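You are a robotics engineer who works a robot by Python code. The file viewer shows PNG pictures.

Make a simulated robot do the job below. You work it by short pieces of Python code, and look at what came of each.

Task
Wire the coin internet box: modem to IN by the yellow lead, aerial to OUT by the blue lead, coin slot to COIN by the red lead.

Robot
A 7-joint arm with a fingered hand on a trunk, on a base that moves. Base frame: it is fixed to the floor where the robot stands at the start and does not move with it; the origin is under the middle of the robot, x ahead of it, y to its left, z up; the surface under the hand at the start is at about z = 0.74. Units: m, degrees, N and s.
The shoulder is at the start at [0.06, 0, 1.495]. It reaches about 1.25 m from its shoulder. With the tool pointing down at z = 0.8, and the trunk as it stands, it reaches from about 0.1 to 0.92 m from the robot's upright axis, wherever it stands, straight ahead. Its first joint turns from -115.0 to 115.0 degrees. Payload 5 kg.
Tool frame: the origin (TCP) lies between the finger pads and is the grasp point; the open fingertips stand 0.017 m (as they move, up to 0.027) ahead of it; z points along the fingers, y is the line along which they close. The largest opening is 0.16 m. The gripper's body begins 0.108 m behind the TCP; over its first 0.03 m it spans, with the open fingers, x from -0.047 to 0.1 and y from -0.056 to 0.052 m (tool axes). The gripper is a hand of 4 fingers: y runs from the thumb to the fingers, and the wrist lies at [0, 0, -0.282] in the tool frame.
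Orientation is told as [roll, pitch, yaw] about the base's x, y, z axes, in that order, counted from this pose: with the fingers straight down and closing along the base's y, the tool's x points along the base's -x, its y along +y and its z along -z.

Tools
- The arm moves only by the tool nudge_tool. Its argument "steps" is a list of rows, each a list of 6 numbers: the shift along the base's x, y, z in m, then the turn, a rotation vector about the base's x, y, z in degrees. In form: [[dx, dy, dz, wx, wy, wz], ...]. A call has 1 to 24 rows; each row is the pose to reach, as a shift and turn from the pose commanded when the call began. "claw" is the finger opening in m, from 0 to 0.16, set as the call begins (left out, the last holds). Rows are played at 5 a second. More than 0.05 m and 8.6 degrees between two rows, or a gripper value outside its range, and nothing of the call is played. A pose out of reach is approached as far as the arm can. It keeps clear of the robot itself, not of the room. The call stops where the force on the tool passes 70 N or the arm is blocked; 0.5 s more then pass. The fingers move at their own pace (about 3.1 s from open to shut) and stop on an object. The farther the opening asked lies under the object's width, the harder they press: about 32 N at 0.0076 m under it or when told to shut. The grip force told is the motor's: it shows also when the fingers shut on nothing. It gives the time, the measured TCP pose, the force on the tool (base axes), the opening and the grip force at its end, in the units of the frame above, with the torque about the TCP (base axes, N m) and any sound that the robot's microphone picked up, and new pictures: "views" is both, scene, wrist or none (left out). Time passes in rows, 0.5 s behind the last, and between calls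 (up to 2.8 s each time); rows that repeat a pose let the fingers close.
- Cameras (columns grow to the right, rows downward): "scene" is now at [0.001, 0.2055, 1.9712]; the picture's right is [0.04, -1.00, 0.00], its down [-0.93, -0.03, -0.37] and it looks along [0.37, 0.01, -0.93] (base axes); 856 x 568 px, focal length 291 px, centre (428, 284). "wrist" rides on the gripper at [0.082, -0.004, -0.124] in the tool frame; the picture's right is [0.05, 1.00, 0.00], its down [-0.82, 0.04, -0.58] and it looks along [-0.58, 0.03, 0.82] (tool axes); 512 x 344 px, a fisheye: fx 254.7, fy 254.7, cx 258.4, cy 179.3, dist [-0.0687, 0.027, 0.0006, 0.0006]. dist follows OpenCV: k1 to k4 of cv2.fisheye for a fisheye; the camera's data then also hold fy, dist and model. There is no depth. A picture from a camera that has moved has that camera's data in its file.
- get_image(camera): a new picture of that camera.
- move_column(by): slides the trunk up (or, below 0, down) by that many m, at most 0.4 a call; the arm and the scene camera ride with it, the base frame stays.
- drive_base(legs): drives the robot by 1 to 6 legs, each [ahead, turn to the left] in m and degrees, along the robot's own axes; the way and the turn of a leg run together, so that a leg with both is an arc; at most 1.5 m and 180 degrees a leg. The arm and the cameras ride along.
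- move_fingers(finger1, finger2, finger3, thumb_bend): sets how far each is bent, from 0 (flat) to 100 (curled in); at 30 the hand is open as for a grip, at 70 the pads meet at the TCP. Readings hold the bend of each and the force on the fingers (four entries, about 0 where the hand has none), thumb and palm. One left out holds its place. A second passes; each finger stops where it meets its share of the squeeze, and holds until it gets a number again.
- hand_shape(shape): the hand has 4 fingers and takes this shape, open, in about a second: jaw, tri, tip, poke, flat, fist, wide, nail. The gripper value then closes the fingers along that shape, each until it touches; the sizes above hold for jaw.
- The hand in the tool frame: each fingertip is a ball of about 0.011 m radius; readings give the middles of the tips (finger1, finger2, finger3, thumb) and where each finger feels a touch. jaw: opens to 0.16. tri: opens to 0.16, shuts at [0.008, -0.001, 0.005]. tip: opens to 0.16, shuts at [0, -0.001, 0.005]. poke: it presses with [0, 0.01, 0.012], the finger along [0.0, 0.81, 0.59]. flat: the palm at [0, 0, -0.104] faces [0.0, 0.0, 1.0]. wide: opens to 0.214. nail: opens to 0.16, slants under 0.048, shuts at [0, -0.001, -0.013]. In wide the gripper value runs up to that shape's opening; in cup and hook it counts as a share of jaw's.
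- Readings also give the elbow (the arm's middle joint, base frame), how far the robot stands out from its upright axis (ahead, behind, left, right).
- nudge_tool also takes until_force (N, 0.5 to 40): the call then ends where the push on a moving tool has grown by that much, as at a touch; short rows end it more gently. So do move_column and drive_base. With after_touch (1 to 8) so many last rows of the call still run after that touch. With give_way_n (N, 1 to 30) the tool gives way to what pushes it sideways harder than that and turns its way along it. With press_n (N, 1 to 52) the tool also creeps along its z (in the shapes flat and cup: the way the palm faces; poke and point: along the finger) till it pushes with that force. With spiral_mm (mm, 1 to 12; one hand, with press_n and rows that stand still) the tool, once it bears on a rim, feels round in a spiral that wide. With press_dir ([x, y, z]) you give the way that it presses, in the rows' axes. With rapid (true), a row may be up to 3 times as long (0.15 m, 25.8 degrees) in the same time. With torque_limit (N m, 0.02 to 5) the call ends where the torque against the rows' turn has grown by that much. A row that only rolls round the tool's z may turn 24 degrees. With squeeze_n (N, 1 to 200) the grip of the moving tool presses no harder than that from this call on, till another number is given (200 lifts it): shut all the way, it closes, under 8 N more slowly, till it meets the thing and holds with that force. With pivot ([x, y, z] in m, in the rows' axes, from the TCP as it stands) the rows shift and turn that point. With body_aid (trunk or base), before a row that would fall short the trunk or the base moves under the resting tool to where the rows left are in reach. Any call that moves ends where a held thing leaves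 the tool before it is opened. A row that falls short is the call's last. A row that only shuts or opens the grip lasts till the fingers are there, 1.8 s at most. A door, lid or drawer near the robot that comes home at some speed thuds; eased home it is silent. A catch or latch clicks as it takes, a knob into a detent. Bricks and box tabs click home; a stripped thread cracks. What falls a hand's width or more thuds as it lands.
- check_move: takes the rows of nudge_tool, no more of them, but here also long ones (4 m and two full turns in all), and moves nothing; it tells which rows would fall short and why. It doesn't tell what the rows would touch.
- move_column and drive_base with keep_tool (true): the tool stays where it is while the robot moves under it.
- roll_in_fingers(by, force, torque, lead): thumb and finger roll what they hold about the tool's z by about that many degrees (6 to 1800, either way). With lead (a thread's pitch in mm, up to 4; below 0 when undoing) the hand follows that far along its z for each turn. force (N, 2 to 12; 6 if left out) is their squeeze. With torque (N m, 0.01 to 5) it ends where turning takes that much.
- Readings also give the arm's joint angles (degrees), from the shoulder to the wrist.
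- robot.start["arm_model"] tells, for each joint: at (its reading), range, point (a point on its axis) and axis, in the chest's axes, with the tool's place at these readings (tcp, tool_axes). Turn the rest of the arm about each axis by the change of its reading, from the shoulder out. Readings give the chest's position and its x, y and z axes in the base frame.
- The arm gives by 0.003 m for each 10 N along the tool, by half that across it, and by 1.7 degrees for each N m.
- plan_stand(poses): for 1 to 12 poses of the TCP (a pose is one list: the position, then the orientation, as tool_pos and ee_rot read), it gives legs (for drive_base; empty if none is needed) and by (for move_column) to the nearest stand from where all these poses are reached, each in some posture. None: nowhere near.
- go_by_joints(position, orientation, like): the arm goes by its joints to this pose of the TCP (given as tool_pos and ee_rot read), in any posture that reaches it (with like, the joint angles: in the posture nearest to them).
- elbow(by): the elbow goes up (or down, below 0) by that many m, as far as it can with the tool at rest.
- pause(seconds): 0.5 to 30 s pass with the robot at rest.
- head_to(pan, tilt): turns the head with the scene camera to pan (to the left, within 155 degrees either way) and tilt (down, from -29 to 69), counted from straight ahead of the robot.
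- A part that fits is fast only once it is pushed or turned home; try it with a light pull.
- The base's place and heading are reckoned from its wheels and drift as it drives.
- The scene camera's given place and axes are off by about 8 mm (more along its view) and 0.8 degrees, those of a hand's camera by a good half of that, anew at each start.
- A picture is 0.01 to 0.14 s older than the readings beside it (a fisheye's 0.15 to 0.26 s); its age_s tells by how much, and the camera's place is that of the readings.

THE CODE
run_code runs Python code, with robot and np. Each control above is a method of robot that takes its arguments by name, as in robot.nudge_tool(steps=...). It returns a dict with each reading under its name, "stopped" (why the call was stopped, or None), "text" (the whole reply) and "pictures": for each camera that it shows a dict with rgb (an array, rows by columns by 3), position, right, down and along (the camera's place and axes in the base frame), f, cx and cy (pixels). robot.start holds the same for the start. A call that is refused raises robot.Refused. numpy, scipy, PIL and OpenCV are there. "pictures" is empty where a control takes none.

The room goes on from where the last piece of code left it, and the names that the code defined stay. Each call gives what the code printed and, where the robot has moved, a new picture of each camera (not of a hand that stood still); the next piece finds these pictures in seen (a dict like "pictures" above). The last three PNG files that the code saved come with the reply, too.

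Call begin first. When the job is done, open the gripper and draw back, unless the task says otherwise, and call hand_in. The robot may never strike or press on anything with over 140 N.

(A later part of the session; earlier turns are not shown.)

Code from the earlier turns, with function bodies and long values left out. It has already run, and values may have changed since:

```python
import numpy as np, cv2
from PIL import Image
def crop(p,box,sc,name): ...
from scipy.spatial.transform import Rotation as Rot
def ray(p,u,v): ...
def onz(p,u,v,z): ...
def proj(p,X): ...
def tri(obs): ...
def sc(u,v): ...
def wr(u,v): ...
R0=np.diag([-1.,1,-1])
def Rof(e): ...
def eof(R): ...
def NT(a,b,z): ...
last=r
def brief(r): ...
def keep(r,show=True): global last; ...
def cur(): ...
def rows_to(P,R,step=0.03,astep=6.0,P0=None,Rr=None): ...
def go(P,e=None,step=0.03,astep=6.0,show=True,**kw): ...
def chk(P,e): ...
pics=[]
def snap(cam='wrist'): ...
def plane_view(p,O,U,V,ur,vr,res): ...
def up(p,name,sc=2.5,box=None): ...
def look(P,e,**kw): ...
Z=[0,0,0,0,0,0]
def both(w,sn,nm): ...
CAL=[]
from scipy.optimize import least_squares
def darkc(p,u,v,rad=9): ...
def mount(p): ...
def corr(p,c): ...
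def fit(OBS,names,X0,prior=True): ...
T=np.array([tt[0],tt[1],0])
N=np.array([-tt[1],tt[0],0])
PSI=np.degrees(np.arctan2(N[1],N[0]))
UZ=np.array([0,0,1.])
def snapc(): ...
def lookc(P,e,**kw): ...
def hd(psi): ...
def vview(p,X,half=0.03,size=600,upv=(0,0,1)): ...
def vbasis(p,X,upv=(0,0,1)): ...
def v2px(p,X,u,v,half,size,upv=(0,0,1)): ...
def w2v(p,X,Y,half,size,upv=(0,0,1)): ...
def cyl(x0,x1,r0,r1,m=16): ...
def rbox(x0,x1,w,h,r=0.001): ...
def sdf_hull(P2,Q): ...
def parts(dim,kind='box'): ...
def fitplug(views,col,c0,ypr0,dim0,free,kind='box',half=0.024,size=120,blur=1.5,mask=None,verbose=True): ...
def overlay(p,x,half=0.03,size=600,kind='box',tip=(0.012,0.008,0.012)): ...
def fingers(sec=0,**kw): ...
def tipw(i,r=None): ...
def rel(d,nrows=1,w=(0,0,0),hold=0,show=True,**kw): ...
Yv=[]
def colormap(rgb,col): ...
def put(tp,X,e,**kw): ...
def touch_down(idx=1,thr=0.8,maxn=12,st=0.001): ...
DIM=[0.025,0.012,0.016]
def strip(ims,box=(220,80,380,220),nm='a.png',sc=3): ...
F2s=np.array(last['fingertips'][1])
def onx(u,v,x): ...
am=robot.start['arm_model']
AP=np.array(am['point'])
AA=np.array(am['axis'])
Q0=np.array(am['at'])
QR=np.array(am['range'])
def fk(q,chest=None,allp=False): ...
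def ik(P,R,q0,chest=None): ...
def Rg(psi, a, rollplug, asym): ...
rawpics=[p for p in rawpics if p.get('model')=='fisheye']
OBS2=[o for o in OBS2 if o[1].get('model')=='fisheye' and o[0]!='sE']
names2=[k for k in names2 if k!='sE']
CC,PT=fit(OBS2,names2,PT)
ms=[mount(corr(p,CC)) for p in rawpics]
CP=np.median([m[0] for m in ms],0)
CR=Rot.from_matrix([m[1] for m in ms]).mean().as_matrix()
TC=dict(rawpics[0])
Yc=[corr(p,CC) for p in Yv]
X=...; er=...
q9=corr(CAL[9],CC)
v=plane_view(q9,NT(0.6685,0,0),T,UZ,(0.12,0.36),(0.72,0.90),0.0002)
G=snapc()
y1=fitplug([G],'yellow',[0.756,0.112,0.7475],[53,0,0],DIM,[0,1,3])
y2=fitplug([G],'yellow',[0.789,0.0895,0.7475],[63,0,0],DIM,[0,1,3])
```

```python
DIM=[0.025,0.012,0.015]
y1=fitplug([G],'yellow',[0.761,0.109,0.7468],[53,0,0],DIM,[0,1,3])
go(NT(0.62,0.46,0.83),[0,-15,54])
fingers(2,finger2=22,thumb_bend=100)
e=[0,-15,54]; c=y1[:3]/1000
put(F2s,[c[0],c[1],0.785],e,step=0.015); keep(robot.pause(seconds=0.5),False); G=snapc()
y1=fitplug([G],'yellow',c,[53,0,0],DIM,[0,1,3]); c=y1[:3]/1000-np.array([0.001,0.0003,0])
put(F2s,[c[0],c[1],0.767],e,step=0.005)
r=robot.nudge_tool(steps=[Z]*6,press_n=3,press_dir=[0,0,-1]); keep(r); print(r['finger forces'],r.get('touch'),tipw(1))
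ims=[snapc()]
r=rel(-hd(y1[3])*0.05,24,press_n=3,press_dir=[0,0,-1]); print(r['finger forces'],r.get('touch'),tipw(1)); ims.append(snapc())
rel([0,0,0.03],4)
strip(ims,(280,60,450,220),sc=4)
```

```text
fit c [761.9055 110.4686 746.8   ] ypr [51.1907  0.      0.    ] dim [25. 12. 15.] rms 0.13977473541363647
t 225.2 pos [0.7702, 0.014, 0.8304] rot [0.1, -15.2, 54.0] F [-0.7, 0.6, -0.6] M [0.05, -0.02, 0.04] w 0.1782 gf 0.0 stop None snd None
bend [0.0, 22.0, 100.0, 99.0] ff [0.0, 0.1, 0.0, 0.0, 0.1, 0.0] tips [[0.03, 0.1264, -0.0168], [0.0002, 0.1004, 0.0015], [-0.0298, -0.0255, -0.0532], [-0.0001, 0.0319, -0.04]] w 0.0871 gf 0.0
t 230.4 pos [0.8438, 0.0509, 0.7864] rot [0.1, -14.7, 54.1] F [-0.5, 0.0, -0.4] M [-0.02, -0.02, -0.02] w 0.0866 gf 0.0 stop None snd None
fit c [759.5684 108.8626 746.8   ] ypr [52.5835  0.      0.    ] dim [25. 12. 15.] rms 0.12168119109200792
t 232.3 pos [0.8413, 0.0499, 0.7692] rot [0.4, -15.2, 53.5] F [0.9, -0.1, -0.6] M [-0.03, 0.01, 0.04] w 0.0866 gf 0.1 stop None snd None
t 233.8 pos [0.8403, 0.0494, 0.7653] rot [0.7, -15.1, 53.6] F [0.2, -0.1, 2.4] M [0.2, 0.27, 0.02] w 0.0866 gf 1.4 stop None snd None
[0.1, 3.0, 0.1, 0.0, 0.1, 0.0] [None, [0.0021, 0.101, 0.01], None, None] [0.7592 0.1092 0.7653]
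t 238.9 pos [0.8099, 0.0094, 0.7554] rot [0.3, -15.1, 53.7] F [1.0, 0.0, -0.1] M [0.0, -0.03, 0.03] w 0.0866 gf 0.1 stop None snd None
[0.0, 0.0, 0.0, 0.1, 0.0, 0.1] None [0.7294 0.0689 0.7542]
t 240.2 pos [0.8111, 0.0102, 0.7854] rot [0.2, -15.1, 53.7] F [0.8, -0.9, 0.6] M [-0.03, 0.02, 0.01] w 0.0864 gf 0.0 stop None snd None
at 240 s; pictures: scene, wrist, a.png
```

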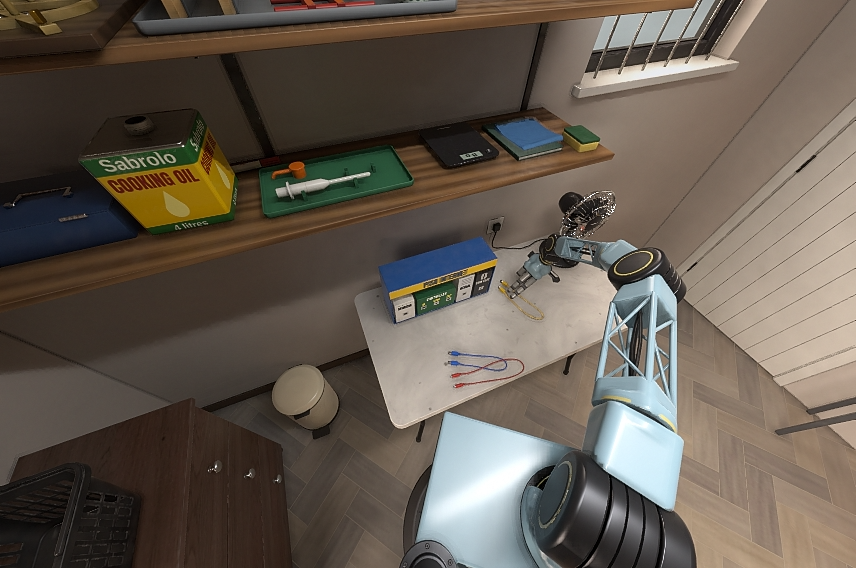

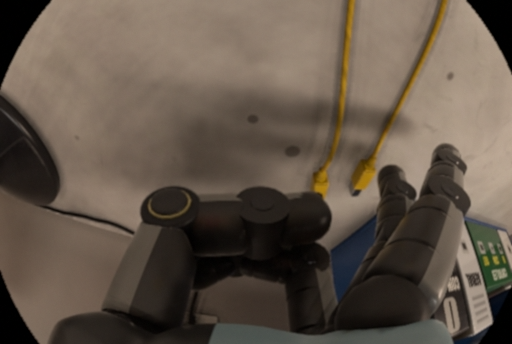

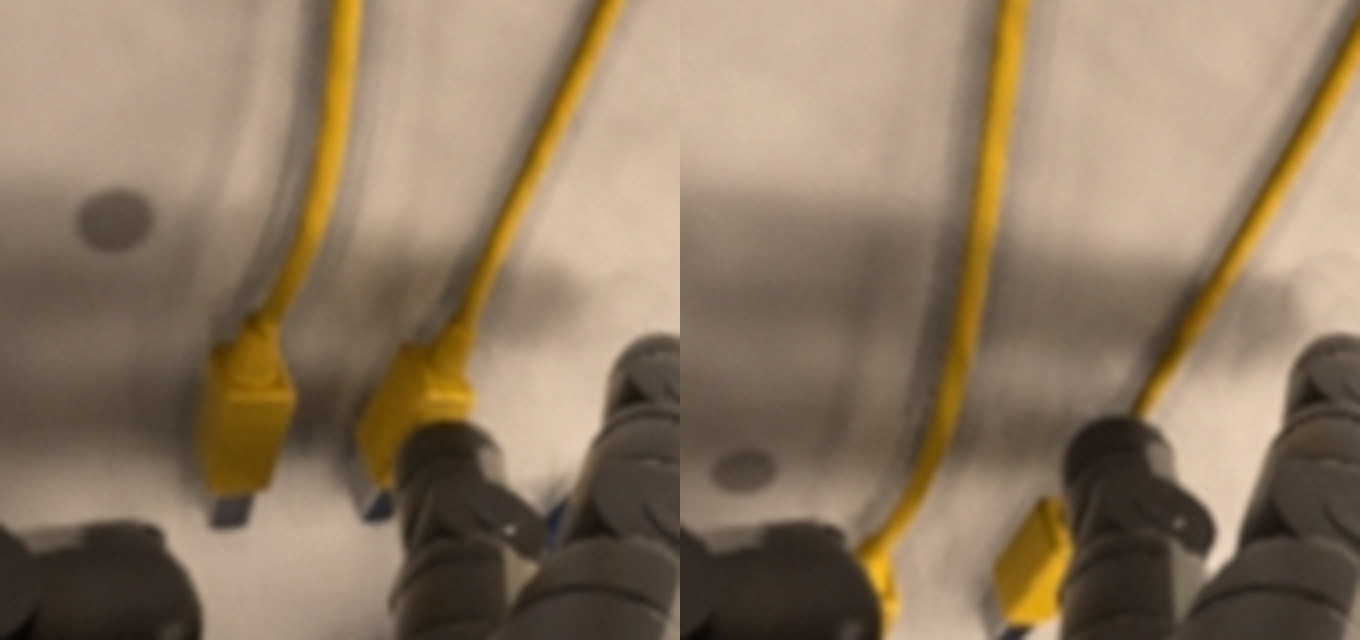

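```python
go([0.80,0.06,0.80],[0,-12,54]); fingers(2,thumb_bend=40); keep(robot.pause(seconds=0.5),False); G=snapc()
y1=fitplug([G],'yellow',[0.753,0.102,0.7468],[48,0,0],DIM,[0,1,3])
y2=fitplug([G],'yellow',[0.789,0.0895,0.7468],[63,0,0],DIM,[0,1,3])
Image.fromarray(np.hstack([overlay(G,y1),overlay(G,y2)])).save('b.png')
def top(p,c,half=0.12,z=0.745,res=0.00025,nm='a.png'):
    c=np.array(c); v=plane_view(p,NT(c@N,c@T,z),T,N,(-half,half),(-half,half),res); v=np.clip(v*1.4,0,255).astype(np.uint8)
    Image.fromarray(v).save(nm); print('top view centre N,T',c@N,c@T,'px',half/res,'res',res)
top(G,(y1[:3]+y2[:3])/2000)
```

```text
t 241.1 pos [0.8, 0.0592, 0.8002] rot [-0.3, -12.0, 54.2] F [-0.1, 0.2, 0.1] M [-0.01, 0.0, -0.01] w 0.0864 gf 0.2 stop None snd None
bend [0.0, 22.0, 100.0, 41.0] ff [0.0, 0.1, 0.0, 0.0, 0.0, 0.1] tips [[0.03, 0.1264, -0.0168], [0.0, 0.1001, 0.0018], [-0.0298, -0.0255, -0.0532], [0.0003, -0.0727, 0.0044]] w 0.1878 gf 0.0
fit c [749.4084  97.8756 746.8   ] ypr [48.9634  0.      0.    ] dim [25. 12. 15.] rms 0.1358031410673608
fit c [790.3306  90.7591 746.8   ] ypr [57.2251  0.      0.    ] dim [25. 12. 15.] rms 0.19163449696640228
top view centre N,T 0.6671758095792264 0.39556447910171794 px 480.0 res 0.00025
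at 245 s; pictures: scene, wrist, b.png, a.png
```

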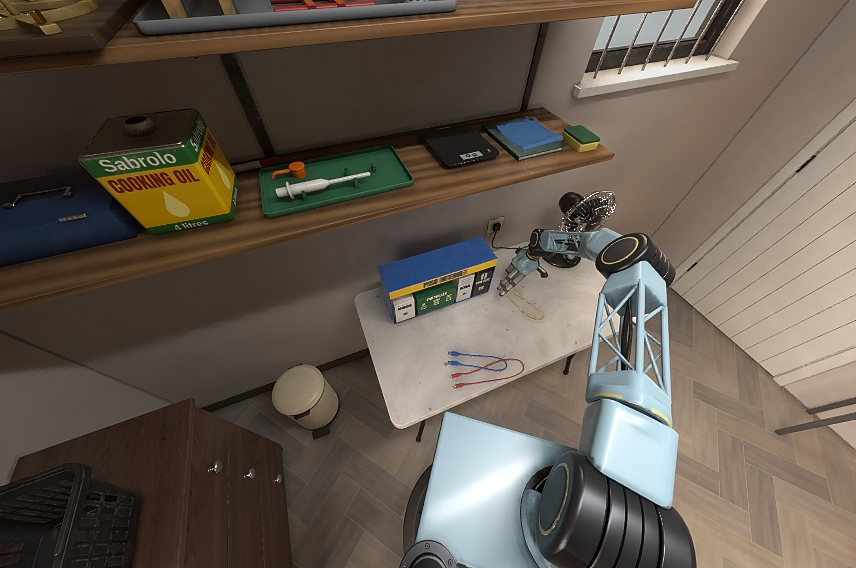

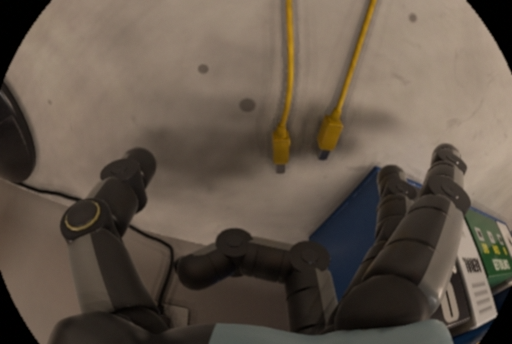

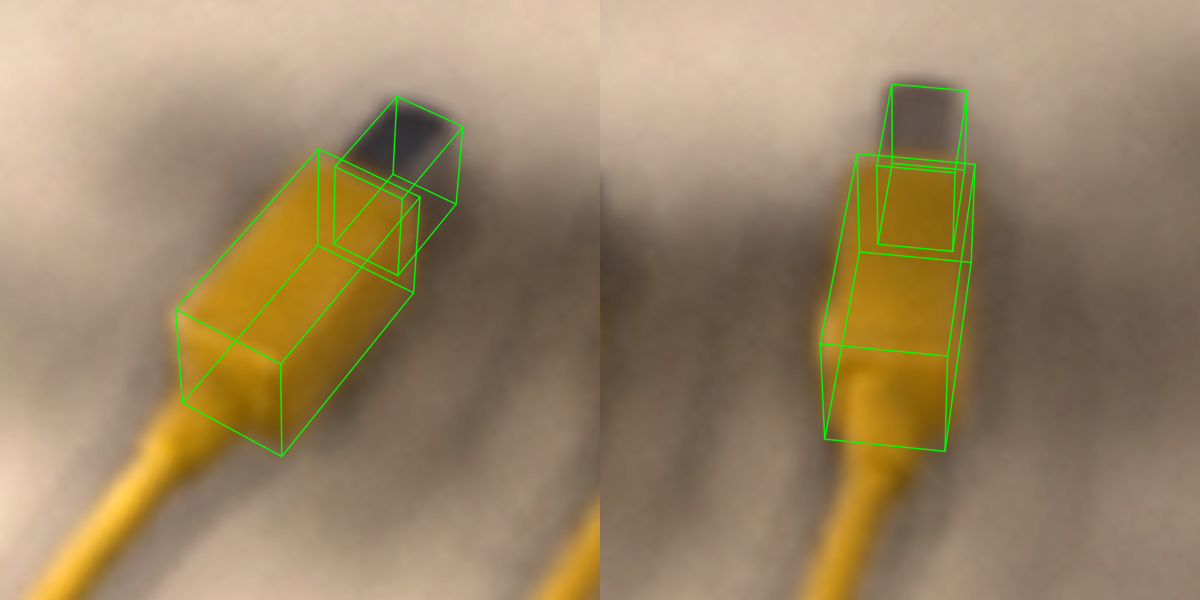

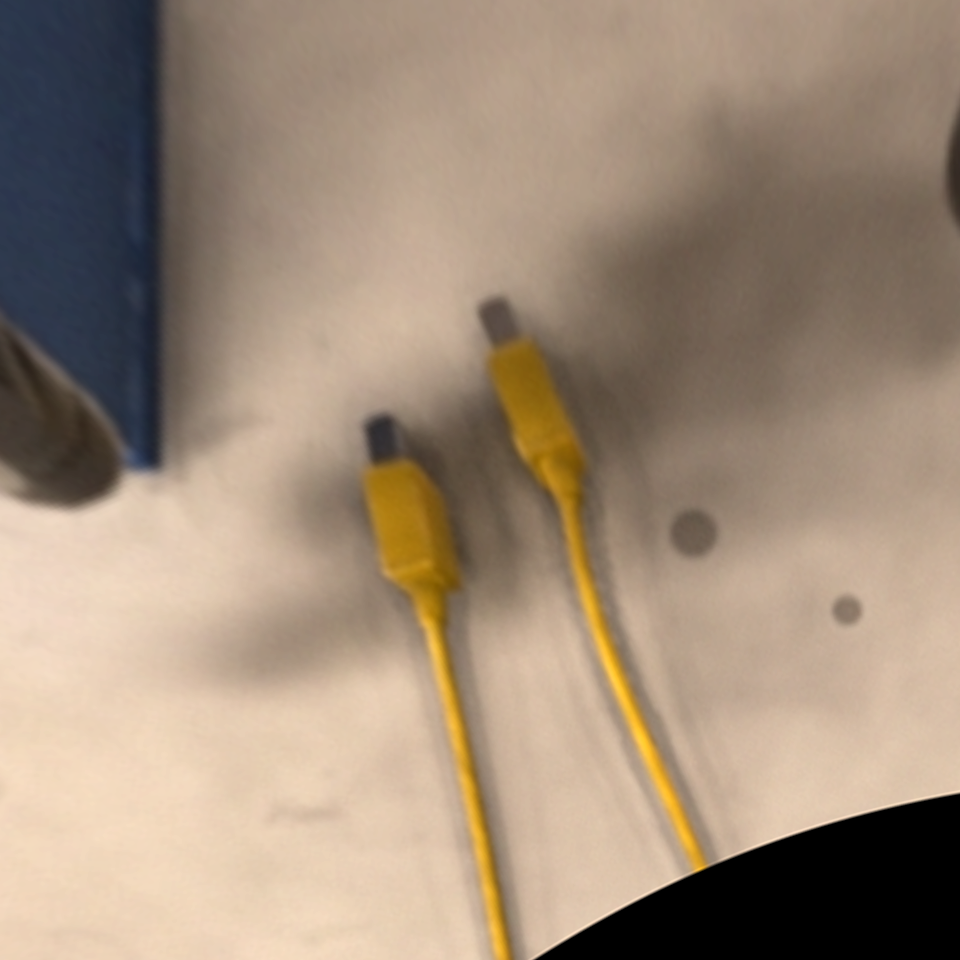

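```python
ASY=-10.7; TILT=38
PC=np.array([0,-0.019,0.0006])   # middle of the plug between the balls, tool frame
def ppos(y,back=0.004,z=0.753):
    p=y[:3]/1000-hd(y[3])*back; p[2]=z; return p
go([0.76,0.04,0.84],[0,-20,50])
fingers(2,finger2=76,thumb_bend=53)
Rp=Rg(y1[3],TILT,0,ASY)
put(PC,ppos(y1,z=0.815),Rp); keep(robot.pause(seconds=0.5)); G=snapc()
ya=fitplug([G],'yellow',y1[:3]/1000,[49,0,0],DIM,[0,1,3])
print(last['joint angles'],last['elbow'],[tipw(i) for i in range(4)])
Image.fromarray(overlay(G,ya)).save('b.png')
```

```text
t 246.2 pos [0.761, 0.0384, 0.8411] rot [0.2, -20.1, 49.7] F [0.1, -0.1, 0.4] M [0.02, 0.04, -0.02] w 0.1878 gf 0.1 stop None snd None
bend [0.0, 76.0, 100.0, 53.0] ff [0.1, 0.0, 0.0, 0.1, 0.0, 0.1] tips [[0.03, 0.1264, -0.0168], [0.0002, -0.0019, -0.0024], [-0.0298, -0.0255, -0.0532], [0.0005, -0.0464, 0.0041]] w 0.1625 gf 0.0
t 251.5 pos [0.7355, 0.111, 0.8134] rot [-10.7, -38.0, 49.1] F [1.1, -0.4, -0.5] M [0.02, -0.01, 0.02] w 0.1624 gf 0.1 stop None snd None
t 252.0 pos [0.7355, 0.1115, 0.8131] rot [-10.7, -38.0, 49.1] F [1.2, -0.7, -0.6] M [-0.01, -0.02, 0.01] w 0.1624 gf 0.1 stop None snd None
fit c [750.1396  96.9693 746.8   ] ypr [51.577  0.     0.   ] dim [25. 12. 15.] rms 0.15932269909152227
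[12.0, 73.9, 17.8, 91.1, -32.4, -16.7, -113.3] [0.4059, -0.0896, 1.4418] [array([0.6266, 0.1802, 0.7891]), array([0.7354, 0.1092, 0.8151]), array([0.7394, 0.0928, 0.8764]), array([0.7684, 0.0787, 0.8164])]
at 252 s; pictures: scene, wrist, b.png
```

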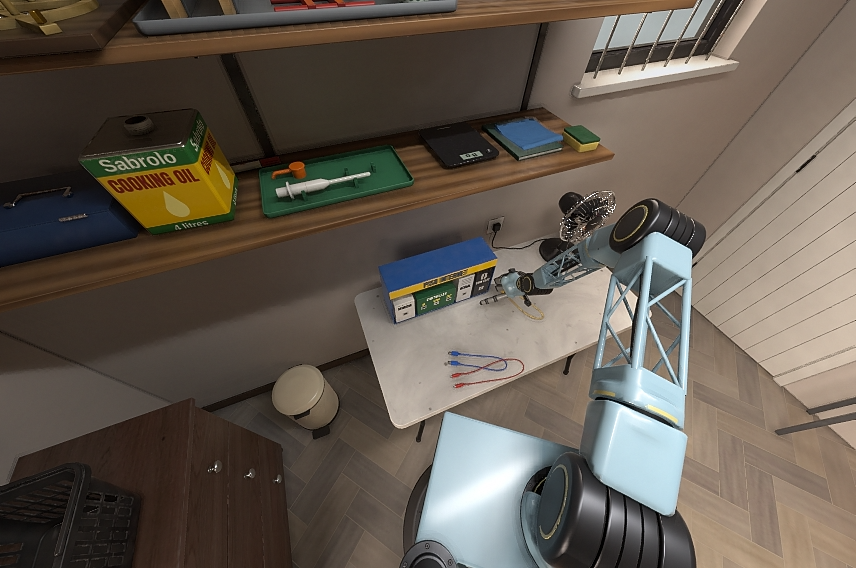

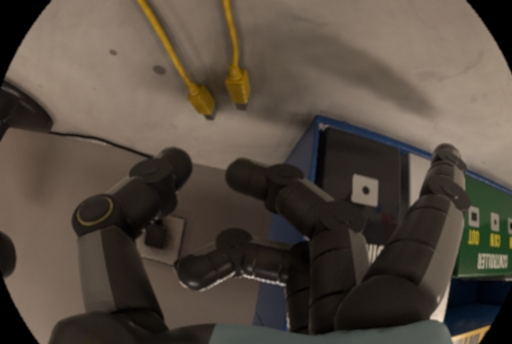

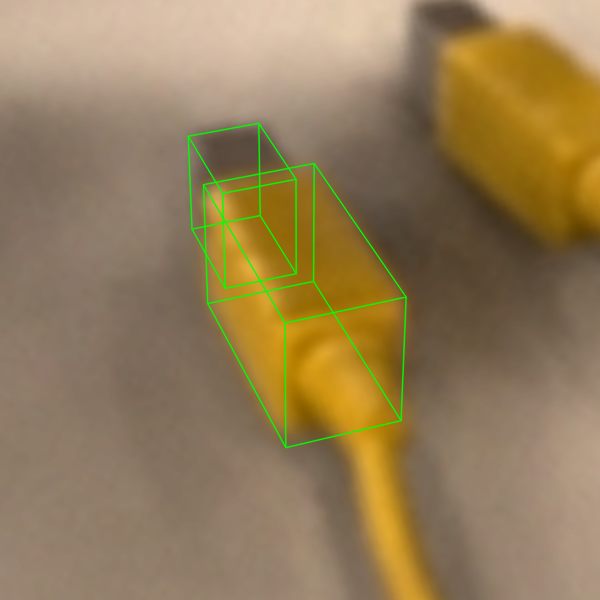

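```python
fingers(3.5,finger1=100)
yb=(y1+ya)/2; yb[3]=50
Rp=Rg(yb[3],TILT,0,ASY); yd=hd(yb[3]+90)
put(PC,ppos(yb,z=0.775)+yd*0.003,Rp,step=0.01)
put(PC,ppos(yb,z=0.760)+yd*0.003,Rp,step=0.004,until_force=3); print(last['finger forces'],last.get('touch'),[tipw(i) for i in (1,3)])
if max(last['finger forces'])<0.5:
    r=rel([0,0,-0.012],12,until_force=1.5); print(r['finger forces'],r.get('touch'),[tipw(i) for i in (1,3)])
keep(robot.pause(seconds=0.5)); print(last['finger forces'],last.get('touch'))
G=snapc(); crop(G,(100,80,400,300),4,'a.png')
```

```text
bend [93.0, 76.0, 100.0, 43.0] ff [0.0, 0.0, 0.1, 0.0, 0.0, 0.0] tips [[0.0305, -0.026, -0.0351], [0.0002, -0.0019, -0.0024], [-0.0298, -0.0255, -0.0532], [0.0001, -0.0366, -0.0017]] w 0.0312 gf 0.2
t 258.1 pos [0.73, 0.1089, 0.7734] rot [-10.7, -38.1, 50.1] F [-0.2, 0.3, -0.8] M [0.0, 0.01, 0.03] w 0.043 gf 0.1 stop None snd None
t 259.4 pos [0.7319, 0.1103, 0.7575] rot [-10.7, -38.1, 50.1] F [0.0, 0.1, 1.2] M [0.0, -0.02, -0.04] w 0.043 gf 0.6 stop None snd None
[0.0, 0.0, 0.0, 0.0, 0.4, 0.0] None [array([0.7318, 0.108 , 0.7595]), array([0.7533, 0.0837, 0.7661])]
t 261.1 pos [0.733, 0.1102, 0.7542] rot [-10.8, -37.9, 50.2] F [0.5, -0.3, 0.9] M [0.0, -0.02, -0.03] w 0.0406 gf 1.0 stop stopped in row 6: the force on the tool changed by as much as was asked; the commanded pose now lies on the row's line, as far along as the tool got snd None
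[0.1, 0.3, 0.1, 0.0, 1.2, 0.0] [None, [0.0012, -0.011, -0.0011], None, [0.0053, -0.0246, -0.0016]] [array([0.7329, 0.1079, 0.7562]), array([0.7528, 0.0837, 0.763 ])]
t 261.6 pos [0.7329, 0.1103, 0.7542] rot [-10.7, -38.0, 50.2] F [0.1, 0.1, 0.2] M [-0.04, 0.02, -0.03] w 0.0406 gf 0.6 stop None snd None
[0.0, 0.6, 0.0, 0.0, 1.1, 0.0] [None, [0.0009, -0.0114, -0.0003], None, [0.0052, -0.0246, -0.0006]]
at 262 s; pictures: scene, wrist, a.png
```

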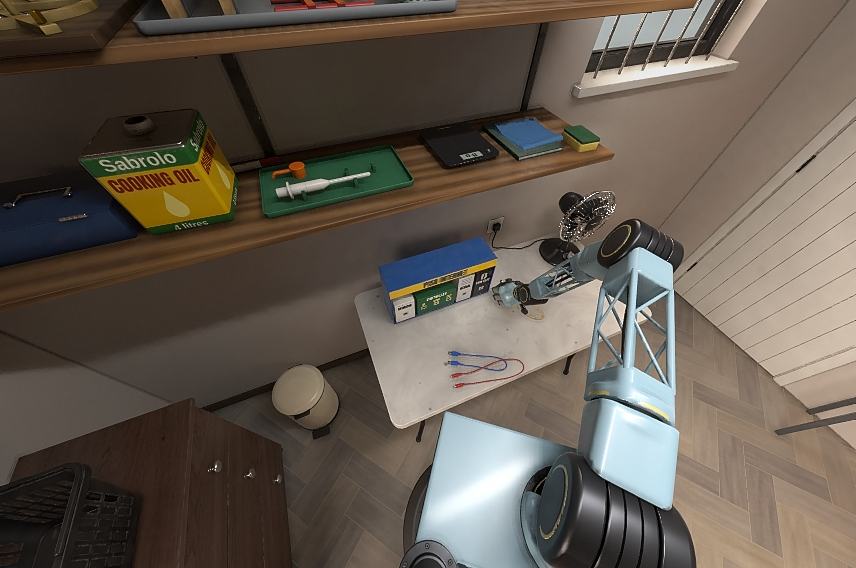

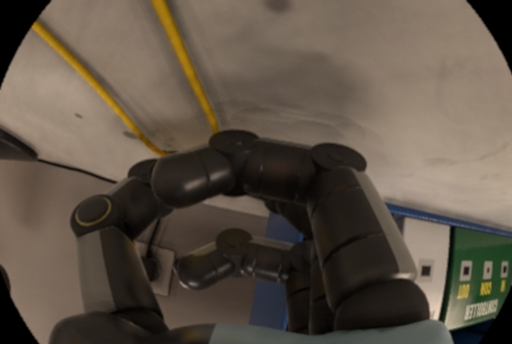

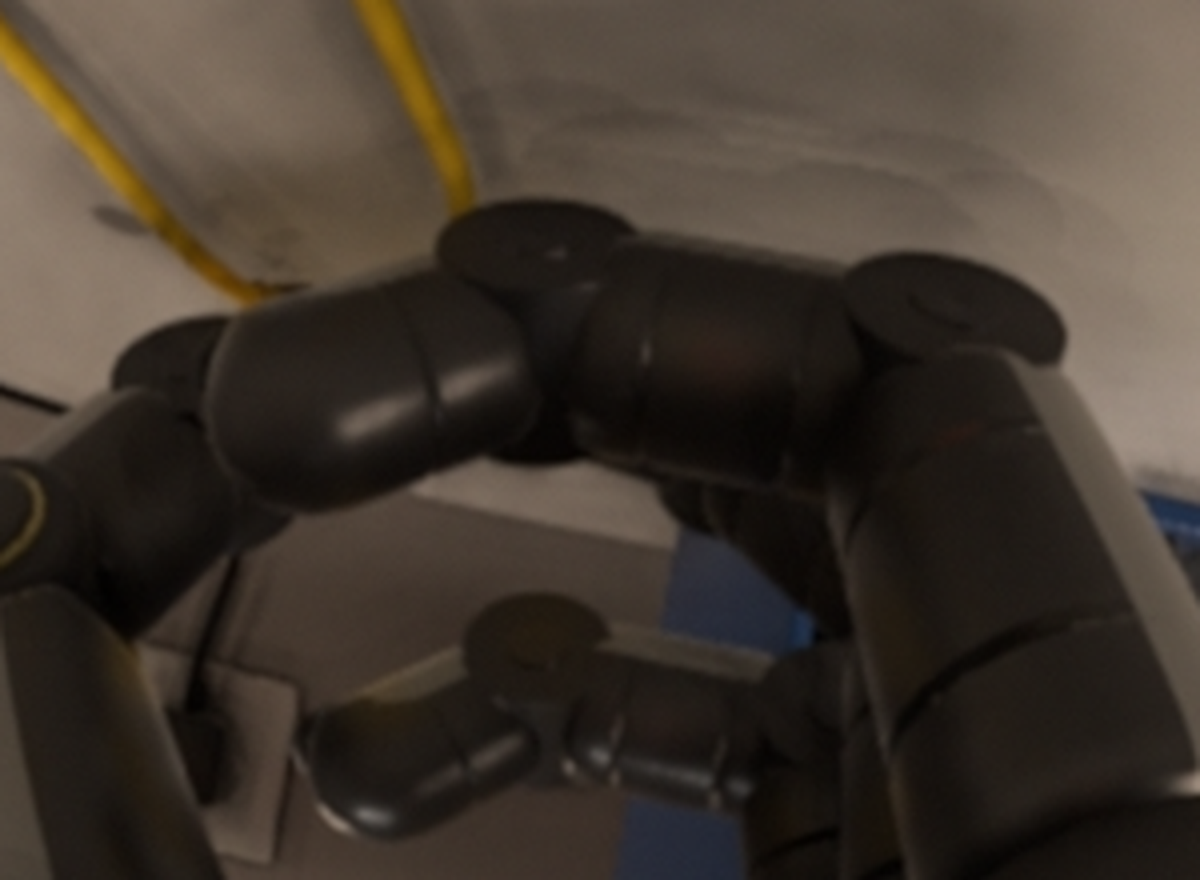

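```python
print(last['bend'],last['fingertips'])
rel([0,0,0.06],8)
for i in range(2):
    r=robot.pause(seconds=1); print(r['bend'],r['fingertips'],r['finger forces'])
fingers(1,thumb_bend=53)
fingers(1,finger1=100,finger2=76,finger3=100,thumb_bend=53)
fingers(1,finger1=100,finger2=76,finger3=100,thumb_bend=53)
G=snapc()
```

```text
[100.0, 76.0, 100.0, 53.0] [[0.0301, -0.0256, -0.0513], [0.0002, -0.0019, -0.0024], [-0.0298, -0.0255, -0.0532], [0.0007, -0.0338, -0.0054]]
t 262.5 pos [0.7317, 0.1095, 0.7599] rot [-10.7, -38.0, 50.2] F [-0.2, -0.5, -0.4] M [-0.03, 0.03, 0.05] w 0.0406 gf 0.0 stop stopped in row 3: the held thing left the tool; the commanded pose is now the measured one snd None
[100.0, 76.0, 100.0, 53.0] [[0.0301, -0.0256, -0.0513], [0.0002, -0.0019, -0.0024], [-0.0298, -0.0255, -0.0532], [0.0007, -0.0338, -0.0054]] [0.1, 0.0, 0.0, 0.1, 0.0, 0.0]
[100.0, 76.0, 100.0, 53.0] [[0.0301, -0.0256, -0.0513], [0.0002, -0.0019, -0.0024], [-0.0298, -0.0255, -0.0532], [0.0007, -0.0338, -0.0054]] [0.0, 0.0, 0.0, 0.0, 0.1, 0.1]
bend [100.0, 76.0, 100.0, 45.0] ff [0.1, 0.0, 0.1, 0.0, 0.0, 0.0] tips [[0.0301, -0.0256, -0.0513], [0.0002, -0.0019, -0.0024], [-0.0298, -0.0255, -0.0532], [-0.0006, -0.036, -0.0026]] w 0.0441 gf 0.1
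bend [100.0, 76.0, 100.0, 45.0] ff [0.1, 0.0, 0.0, 0.1, 0.0, 0.0] tips [[0.0301, -0.0256, -0.0513], [0.0002, -0.0019, -0.0024], [-0.0298, -0.0255, -0.0532], [-0.0006, -0.036, -0.0026]] w 0.0441 gf 0.0
bend [100.0, 76.0, 100.0, 45.0] ff [0.0, 0.1, 0.0, 0.0, 0.1, 0.0] tips [[0.0301, -0.0256, -0.0513], [0.0002, -0.0019, -0.0024], [-0.0298, -0.0255, -0.0532], [-0.0006, -0.036, -0.0026]] w 0.0441 gf 0.0
at 270 s; pictures: scene, wrist
```

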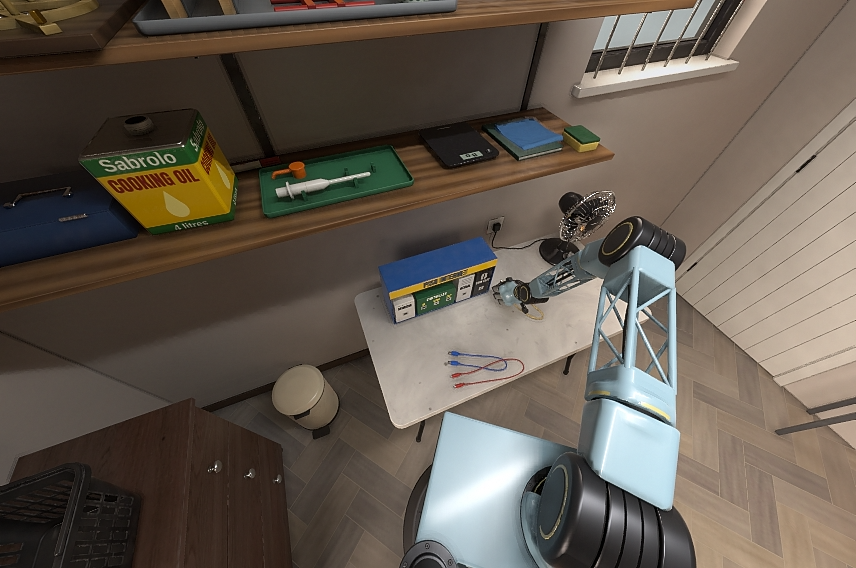

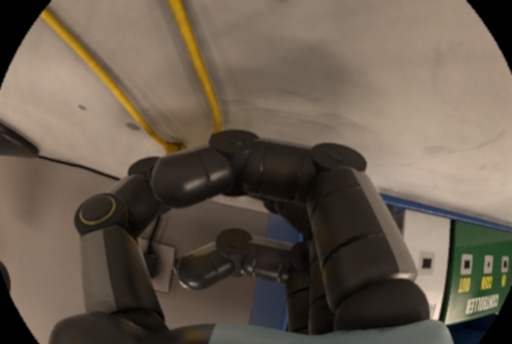

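```python
rel([0,0,0.06],6)
for b in (30,40,45,50,53,56,60,65):
    r=robot.move_fingers(thumb_bend=b); r=robot.pause(seconds=0.5); print('t',b,r['bend'],r['fingertips'][3],r['fingertips'][1],r['finger forces'][4])
fingers(1,thumb_bend=45)
for b in (72,66,60,76):
    r=robot.move_fingers(finger2=b); r=robot.pause(seconds=0.5); print('f',b,r['bend'],r['fingertips'][3],r['fingertips'][1],r['finger forces'][4])
keep(r)
```

```text
t 271.8 pos [0.7335, 0.109, 0.8203] rot [-10.7, -38.0, 50.2] F [0.3, -0.6, -0.2] M [-0.02, 0.01, 0.06] w 0.0441 gf 0.0 stop None snd None
t 30 [100.0, 76.0, 100.0, 22.0] [0.0, -0.0929, 0.0038] [0.0002, -0.0019, -0.0024] 0.1
t 40 [100.0, 76.0, 100.0, 15.0] [0.0005, -0.097, 0.0005] [0.0002, -0.0019, -0.0024] 0.0
t 45 [100.0, 76.0, 100.0, 29.0] [0.0, -0.0943, 0.0017] [0.0002, -0.0019, -0.0024] 0.1
t 50 [100.0, 76.0, 100.0, 32.0] [0.0004, -0.0778, 0.0066] [0.0002, -0.0019, -0.0024] 0.0
t 53 [100.0, 76.0, 100.0, 36.0] [-0.0004, -0.0565, 0.0064] [0.0002, -0.0019, -0.0024] 0.0
t 56 [100.0, 76.0, 100.0, 43.0] [-0.0002, -0.0331, -0.0024] [0.0002, -0.0019, -0.0024] 0.1
t 60 [100.0, 76.0, 100.0, 61.0] [-0.0003, -0.0236, -0.0043] [-0.0007, -0.0017, -0.0017] 0.0
t 65 [100.0, 74.0, 100.0, 65.0] [0.0007, -0.0178, -0.0031] [0.0001, 0.0025, -0.0012] 0.1
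bend [100.0, 76.0, 100.0, 42.0] ff [0.0, 0.0, 0.0, 0.0, 0.0, 0.0] tips [[0.0301, -0.0256, -0.0513], [0.0009, -0.0025, -0.0022], [-0.0298, -0.0255, -0.0532], [0.0, -0.0509, -0.001]] w 0.0502 gf 0.2
f 72 [100.0, 72.0, 100.0, 42.0] [0.0, -0.0509, -0.001] [-0.0005, 0.0059, 0.0029] 0.0
f 66 [100.0, 66.0, 100.0, 42.0] [0.0, -0.0509, -0.001] [0.0001, 0.0185, 0.0057] 0.1
f 60 [100.0, 60.0, 100.0, 42.0] [0.0, -0.0509, -0.001] [-0.0004, 0.0299, 0.0062] 0.0
f 76 [100.0, 76.0, 100.0, 42.0] [0.0, -0.0509, -0.001] [0.0002, -0.0022, -0.003] 0.1
t 293.0 pos [0.7324, 0.1096, 0.8198] rot [-10.7, -38.0, 50.2] F [0.0, -0.2, 0.2] M [0.01, 0.05, 0.02] w 0.0502 gf 0.0 stop None snd None
at 293 s; pictures: scene, wrist
```

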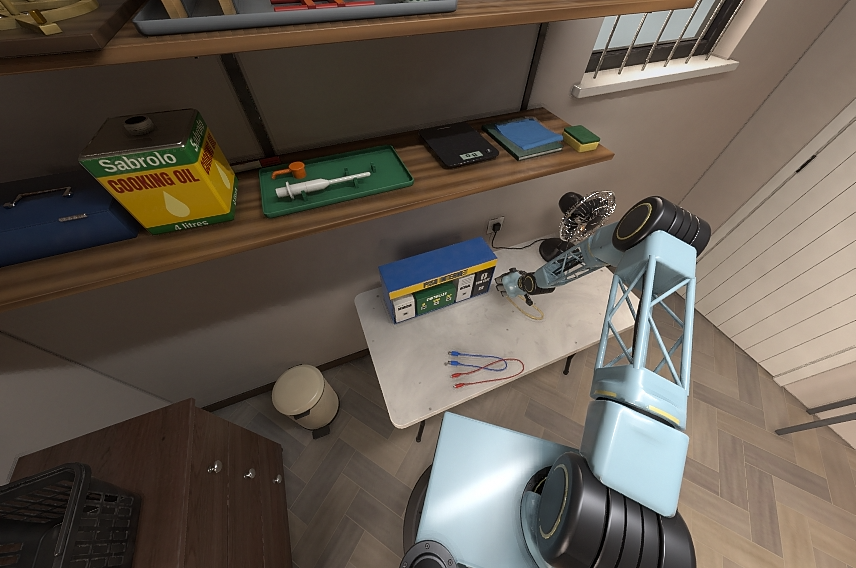

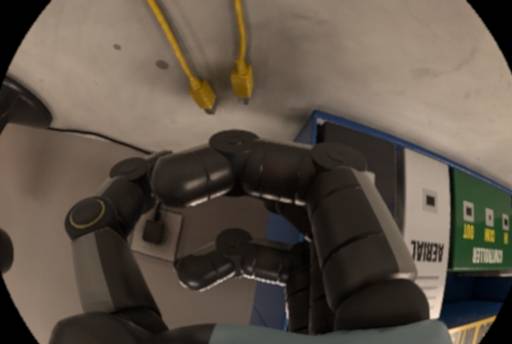

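```python
def sweep(bs):
    for b in bs:
        r=robot.move_fingers(thumb_bend=b); a=r['fingertips'][3]; r=robot.pause(seconds=1); print('t',b,r['bend'],a,r['fingertips'][3],r['finger forces'])
    keep(r,False)
sweep((45,48,51,54,51,48,45,42,39,42,45,48,51))
```

```text
t 45 [100.0, 76.0, 100.0, 42.0] [0.0, -0.0509, -0.001] [0.0, -0.0509, -0.001] [0.1, 0.0, 0.0, 0.0, 0.0, 0.2]
t 48 [100.0, 76.0, 100.0, 43.0] [0.0, -0.0452, -0.0021] [0.0, -0.0452, -0.0021] [0.0, 0.1, 0.0, 0.0, 0.0, 0.0]
t 51 [100.0, 76.0, 100.0, 45.0] [0.0007, -0.0382, -0.0031] [0.0007, -0.0382, -0.0031] [0.0, 0.1, 0.1, 0.0, 0.1, 0.1]
t 54 [100.0, 76.0, 100.0, 45.0] [0.0003, -0.0336, -0.0033] [0.0003, -0.0336, -0.0033] [0.1, 0.0, 0.1, 0.0, 0.1, 0.0]
t 51 [100.0, 76.0, 100.0, 45.0] [0.0, -0.0375, -0.0038] [0.0, -0.0375, -0.0038] [0.0, 0.0, 0.0, 0.0, 0.0, 0.0]
t 48 [100.0, 76.0, 100.0, 44.0] [0.0, -0.0437, -0.0016] [0.0, -0.0437, -0.0016] [0.0, 0.0, 0.0, 0.0, 0.0, 0.1]
t 45 [100.0, 76.0, 100.0, 41.0] [0.0, -0.0517, -0.0006] [0.0005, -0.0511, 0.0] [0.0, 0.0, 0.0, 0.1, 0.0, 0.0]
t 42 [100.0, 76.0, 100.0, 39.0] [-0.0002, -0.0588, 0.001] [-0.0002, -0.0588, 0.001] [0.1, 0.0, 0.1, 0.0, 0.0, 0.1]
t 39 [100.0, 76.0, 100.0, 36.0] [-0.0004, -0.0674, 0.002] [-0.0004, -0.0674, 0.002] [0.1, 0.0, 0.1, 0.0, 0.1, 0.1]
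t 42 [100.0, 76.0, 100.0, 39.0] [-0.0003, -0.0588, 0.0008] [-0.0002, -0.0587, -0.0001] [0.1, 0.0, 0.0, 0.1, 0.0, 0.0]
t 45 [100.0, 76.0, 100.0, 42.0] [-0.0005, -0.0499, -0.0006] [0.0002, -0.0508, -0.0014] [0.1, 0.1, 0.0, 0.0, 0.0, 0.0]
t 48 [100.0, 76.0, 100.0, 44.0] [0.0002, -0.0452, -0.0019] [0.0002, -0.0452, -0.0019] [0.0, 0.0, 0.0, 0.1, 0.0, 0.0]
t 51 [100.0, 76.0, 100.0, 45.0] [0.0003, -0.0388, -0.0025] [0.0003, -0.0388, -0.0025] [0.1, 0.0, 0.1, 0.0, 0.0, 0.0]
at 318 s; pictures: scene, wrist
```

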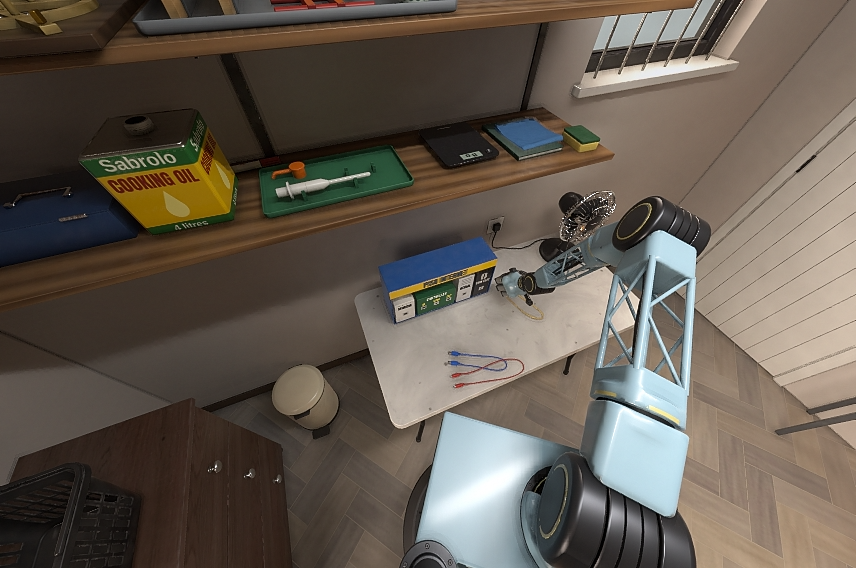

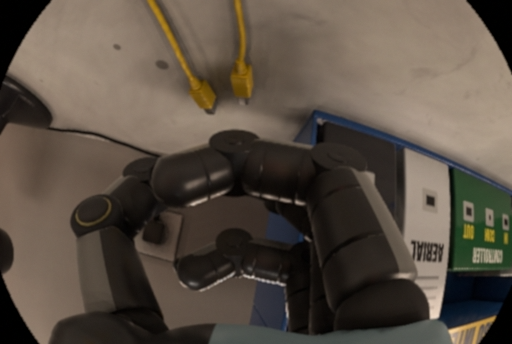

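```python
def watch(nsec,**kw):
    r=robot.move_fingers(**kw); print(kw); print('  ',r['bend'],r['fingertips'][0],r['fingertips'][1],r['fingertips'][3],r['finger forces'])
    for i in range(nsec):
        r=robot.pause(seconds=0.7); print('  ',r['bend'],r['fingertips'][0],r['fingertips'][1],r['fingertips'][3],r['finger forces'])
    keep(r,False)
rel([0,0,0.015],2)
watch(6,finger1=0)
watch(1,thumb_bend=51)
watch(1,thumb_bend=54)
watch(7,finger1=100)
```

```text
t 318.5 pos [0.7329, 0.1097, 0.8351] rot [-10.7, -38.0, 50.1] F [0.0, -0.1, 0.6] M [-0.02, 0.02, 0.0] w 0.0448 gf 0.1 stop None snd None
{'finger1': 0}
   [80.0, 76.0, 100.0, 45.0] [0.0302, -0.0008, -0.0173] [0.0002, -0.0022, -0.003] [0.0003, -0.0388, -0.0025] [0.0, 0.0, 0.1, 0.1, 0.0, 0.0]
   [64.0, 76.0, 100.0, 45.0] [0.0305, 0.0278, -0.0039] [0.0002, -0.0022, -0.003] [0.0003, -0.0388, -0.0025] [0.0, 0.1, 0.1, 0.0, 0.0, 0.0]
   [45.0, 76.0, 100.0, 51.0] [0.0297, 0.0619, 0.0012] [0.0002, -0.0022, -0.003] [0.0001, -0.0512, 0.0035] [0.0, 0.0, 0.1, 0.0, 0.0, 0.1]
   [34.0, 76.0, 100.0, 51.0] [0.0304, 0.0838, -0.001] [0.0002, -0.0022, -0.003] [0.0001, -0.0512, 0.0035] [0.0, 0.0, 0.0, 0.0, 0.0, 0.1]
   [25.0, 76.0, 100.0, 51.0] [0.0302, 0.0978, -0.0018] [0.0002, -0.0022, -0.003] [0.0001, -0.0512, 0.0035] [0.1, 0.0, 0.0, 0.0, 0.0, 0.0]
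   [14.0, 76.0, 100.0, 51.0] [0.0305, 0.1101, -0.006] [0.0002, -0.0022, -0.003] [0.0001, -0.0512, 0.0035] [0.0, 0.0, 0.1, 0.0, 0.0, 0.0]
   [4.0, 76.0, 100.0, 51.0] [0.0304, 0.1227, -0.0119] [0.0002, -0.0022, -0.003] [0.0001, -0.0512, 0.0035] [0.0, 0.0, 0.1, 0.0, 0.0, 0.0]
{'thumb_bend': 51}
   [1.0, 76.0, 100.0, 51.0] [0.03, 0.1254, -0.0157] [0.0002, -0.0022, -0.003] [0.0001, -0.0512, 0.0035] [0.0, 0.1, 0.1, 0.0, 0.0, 0.1]
   [1.0, 76.0, 100.0, 51.0] [0.03, 0.1254, -0.0157] [0.0002, -0.0022, -0.003] [0.0001, -0.0512, 0.0035] [0.1, 0.0, 0.1, 0.1, 0.0, 0.0]
{'thumb_bend': 54}
   [1.0, 76.0, 100.0, 54.0] [0.03, 0.1254, -0.0157] [0.0002, -0.0022, -0.003] [0.0007, -0.0451, 0.0043] [0.0, 0.1, 0.0, 0.0, 0.1, 0.0]
   [1.0, 76.0, 100.0, 54.0] [0.03, 0.1254, -0.0157] [0.0002, -0.0022, -0.003] [0.0007, -0.0451, 0.0043] [0.0, 0.1, 0.1, 0.0, 0.0, 0.1]
{'finger1': 100}
   [38.0, 76.0, 100.0, 54.0] [0.0302, 0.0721, 0.0123] [0.0002, -0.0022, -0.003] [0.0007, -0.0451, 0.0043] [0.0, 0.0, 0.0, 0.1, 0.0, 0.0]
   [57.0, 76.0, 100.0, 54.0] [0.0299, 0.0332, 0.0128] [0.0002, -0.0022, -0.003] [0.0007, -0.0451, 0.0043] [0.0, 0.1, 0.1, 0.0, 0.0, 0.1]
   [75.0, 76.0, 100.0, 54.0] [0.0301, -0.0034, -0.0005] [0.0002, -0.0022, -0.003] [0.0007, -0.0451, 0.0043] [0.1, 0.0, 0.0, 0.1, 0.0, 0.0]
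   [85.0, 76.0, 100.0, 54.0] [0.0305, -0.0206, -0.0154] [0.0002, -0.0022, -0.003] [0.0007, -0.0451, 0.0043] [0.0, 0.0, 0.0, 0.1, 0.0, 0.0]
   [90.0, 76.0, 100.0, 40.0] [0.0301, -0.0248, -0.0284] [0.0002, -0.0022, -0.003] [-0.0002, -0.0392, 0.0018] [0.0, 0.0, 0.0, 0.0, 0.1, 0.0]
   [95.0, 76.0, 100.0, 45.0] [0.0308, -0.0273, -0.0417] [0.0002, -0.0022, -0.003] [0.0002, -0.0342, -0.0029] [0.1, 0.0, 0.0, 0.0, 0.0, 0.0]
   [99.0, 76.0, 100.0, 46.0] [0.0294, -0.0255, -0.052] [0.0002, -0.0022, -0.003] [0.0, -0.0328, -0.0042] [0.0, 0.1, 0.0, 0.1, 0.1, 0.1]
   [100.0, 76.0, 100.0, 46.0] [0.0299, -0.0249, -0.0535] [0.0002, -0.0022, -0.003] [0.0, -0.0328, -0.0042] [0.0, 0.0, 0.1, 0.0, 0.0, 0.0]
at 333 s; pictures: scene, wrist
```

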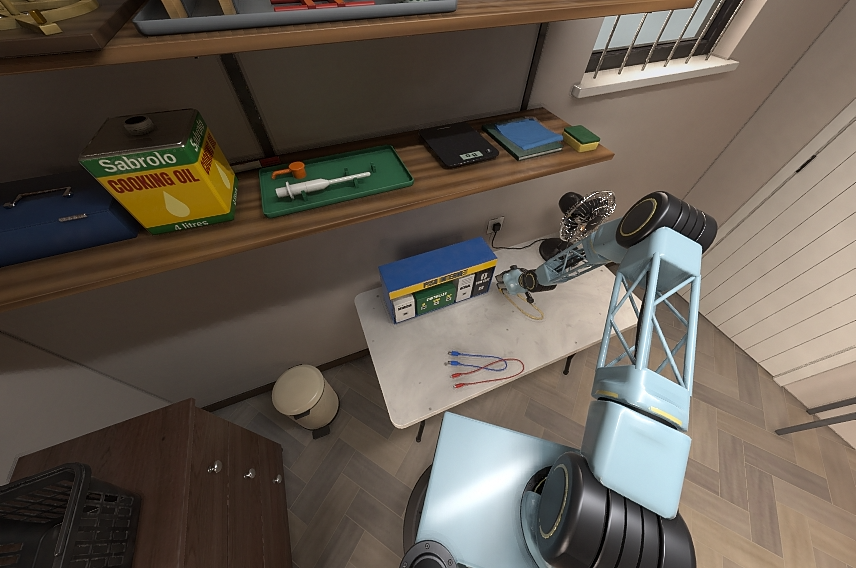

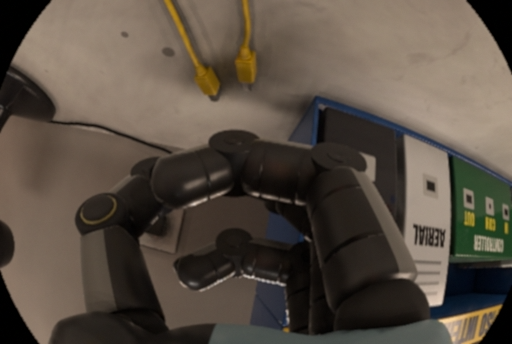

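```python
rel(-N*0.05,3)
def st(sec=1.2,**kw):
    robot.move_fingers(**kw); r=robot.pause(seconds=sec); keep(r,False); print(kw,r['bend'],'f1',r['fingertips'][0],'f2',r['fingertips'][1],'f3',r['fingertips'][2],'th',r['fingertips'][3],r['finger forces'])
for b in (90,84,78,72,66,60,54): st(finger1=b)
for b in (66,78,84,88): st(finger1=b)
st(finger1=50); st(4,finger3=0); st(3,finger1=100)
```

```text
t 334.3 pos [0.6927, 0.0803, 0.8377] rot [-10.8, -38.0, 50.1] F [0.3, 0.4, -0.6] M [-0.02, -0.02, 0.01] w 0.0426 gf 0.1 stop None snd None
{'finger1': 90} [90.0, 76.0, 100.0, 46.0] f1 [0.03, -0.0208, -0.0308] f2 [0.0002, -0.0022, -0.003] f3 [-0.0298, -0.0255, -0.0532] th [0.0, -0.0328, -0.0042] [0.0, 0.0, 0.1, 0.1, 0.0, 0.1]
{'finger1': 84} [84.0, 76.0, 100.0, 46.0] f1 [0.0291, -0.0148, -0.0177] f2 [0.0002, -0.0022, -0.003] f3 [-0.0298, -0.0255, -0.0532] th [0.0, -0.0328, -0.0042] [0.0, 0.1, 0.0, 0.0, 0.0, 0.1]
{'finger1': 78} [78.0, 76.0, 100.0, 54.0] f1 [0.0298, -0.0058, -0.007] f2 [0.0002, -0.0022, -0.003] f3 [-0.0298, -0.0255, -0.0532] th [-0.0004, -0.0429, 0.0043] [0.1, 0.1, 0.1, 0.0, 0.0, 0.1]
{'finger1': 72} [72.0, 76.0, 100.0, 54.0] f1 [0.0296, 0.0059, 0.0045] f2 [0.0002, -0.0022, -0.003] f3 [-0.0298, -0.0255, -0.0532] th [-0.0004, -0.0453, 0.0043] [0.1, 0.0, 0.0, 0.0, 0.0, 0.0]
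{'finger1': 66} [66.0, 76.0, 100.0, 54.0] f1 [0.0309, 0.0192, 0.0068] f2 [0.0002, -0.0022, -0.003] f3 [-0.0298, -0.0255, -0.0532] th [-0.0004, -0.0453, 0.0043] [0.0, 0.0, 0.0, 0.0, 0.0, 0.0]
{'finger1': 60} [60.0, 76.0, 100.0, 54.0] f1 [0.0302, 0.0307, 0.0051] f2 [0.0002, -0.0022, -0.003] f3 [-0.0298, -0.0255, -0.0532] th [-0.0004, -0.0453, 0.0043] [0.0, 0.1, 0.0, 0.0, 0.0, 0.0]
{'finger1': 54} [54.0, 76.0, 100.0, 54.0] f1 [0.0305, 0.0425, 0.0067] f2 [0.0002, -0.0022, -0.003] f3 [-0.0298, -0.0255, -0.0532] th [-0.0004, -0.0453, 0.0043] [0.1, 0.1, 0.0, 0.0, 0.0, 0.0]
{'finger1': 66} [66.0, 76.0, 100.0, 54.0] f1 [0.0306, 0.0191, 0.0057] f2 [0.0002, -0.0022, -0.003] f3 [-0.0298, -0.0255, -0.0532] th [-0.0004, -0.0453, 0.0043] [0.0, 0.1, 0.1, 0.0, 0.0, 0.0]
{'finger1': 78} [78.0, 76.0, 100.0, 54.0] f1 [0.0299, -0.0063, -0.0063] f2 [0.0002, -0.0022, -0.003] f3 [-0.0298, -0.0255, -0.0532] th [-0.0004, -0.0453, 0.0043] [0.0, 0.1, 0.0, 0.0, 0.0, 0.0]
{'finger1': 84} [84.0, 76.0, 100.0, 46.0] f1 [0.0304, -0.0144, -0.0193] f2 [0.0002, -0.0022, -0.003] f3 [-0.0298, -0.0255, -0.0532] th [-0.0003, -0.0334, -0.0041] [0.0, 0.0, 0.0, 0.0, 0.1, 0.0]
{'finger1': 88} [88.0, 76.0, 100.0, 46.0] f1 [0.0295, -0.019, -0.0264] f2 [0.0002, -0.0022, -0.003] f3 [-0.0298, -0.0255, -0.0532] th [-0.0003, -0.0334, -0.0041] [0.1, 0.0, 0.1, 0.0, 0.1, 0.0]
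{'finger1': 50} [50.0, 76.0, 100.0, 54.0] f1 [0.0297, 0.0505, 0.0073] f2 [0.0002, -0.0022, -0.003] f3 [-0.0298, -0.0255, -0.0532] th [-0.0003, -0.045, 0.0037] [0.1, 0.1, 0.0, 0.1, 0.1, 0.1]
{'finger3': 0} [50.0, 76.0, 10.0, 54.0] f1 [0.0297, 0.0505, 0.0073] f2 [0.0002, -0.0022, -0.003] f3 [-0.03, 0.1159, -0.0086] th [-0.0003, -0.045, 0.0037] [0.0, 0.1, 0.0, 0.0, 0.0, 0.0]
{'finger1': 100} [100.0, 76.0, 0.0, 54.0] f1 [0.0306, -0.0252, -0.0531] f2 [0.0002, -0.0022, -0.003] f3 [-0.0298, 0.1268, -0.0158] th [-0.0003, -0.045, 0.0037] [0.0, 0.0, 0.1, 0.1, 0.0, 0.1]
at 370 s; pictures: scene, wrist
```

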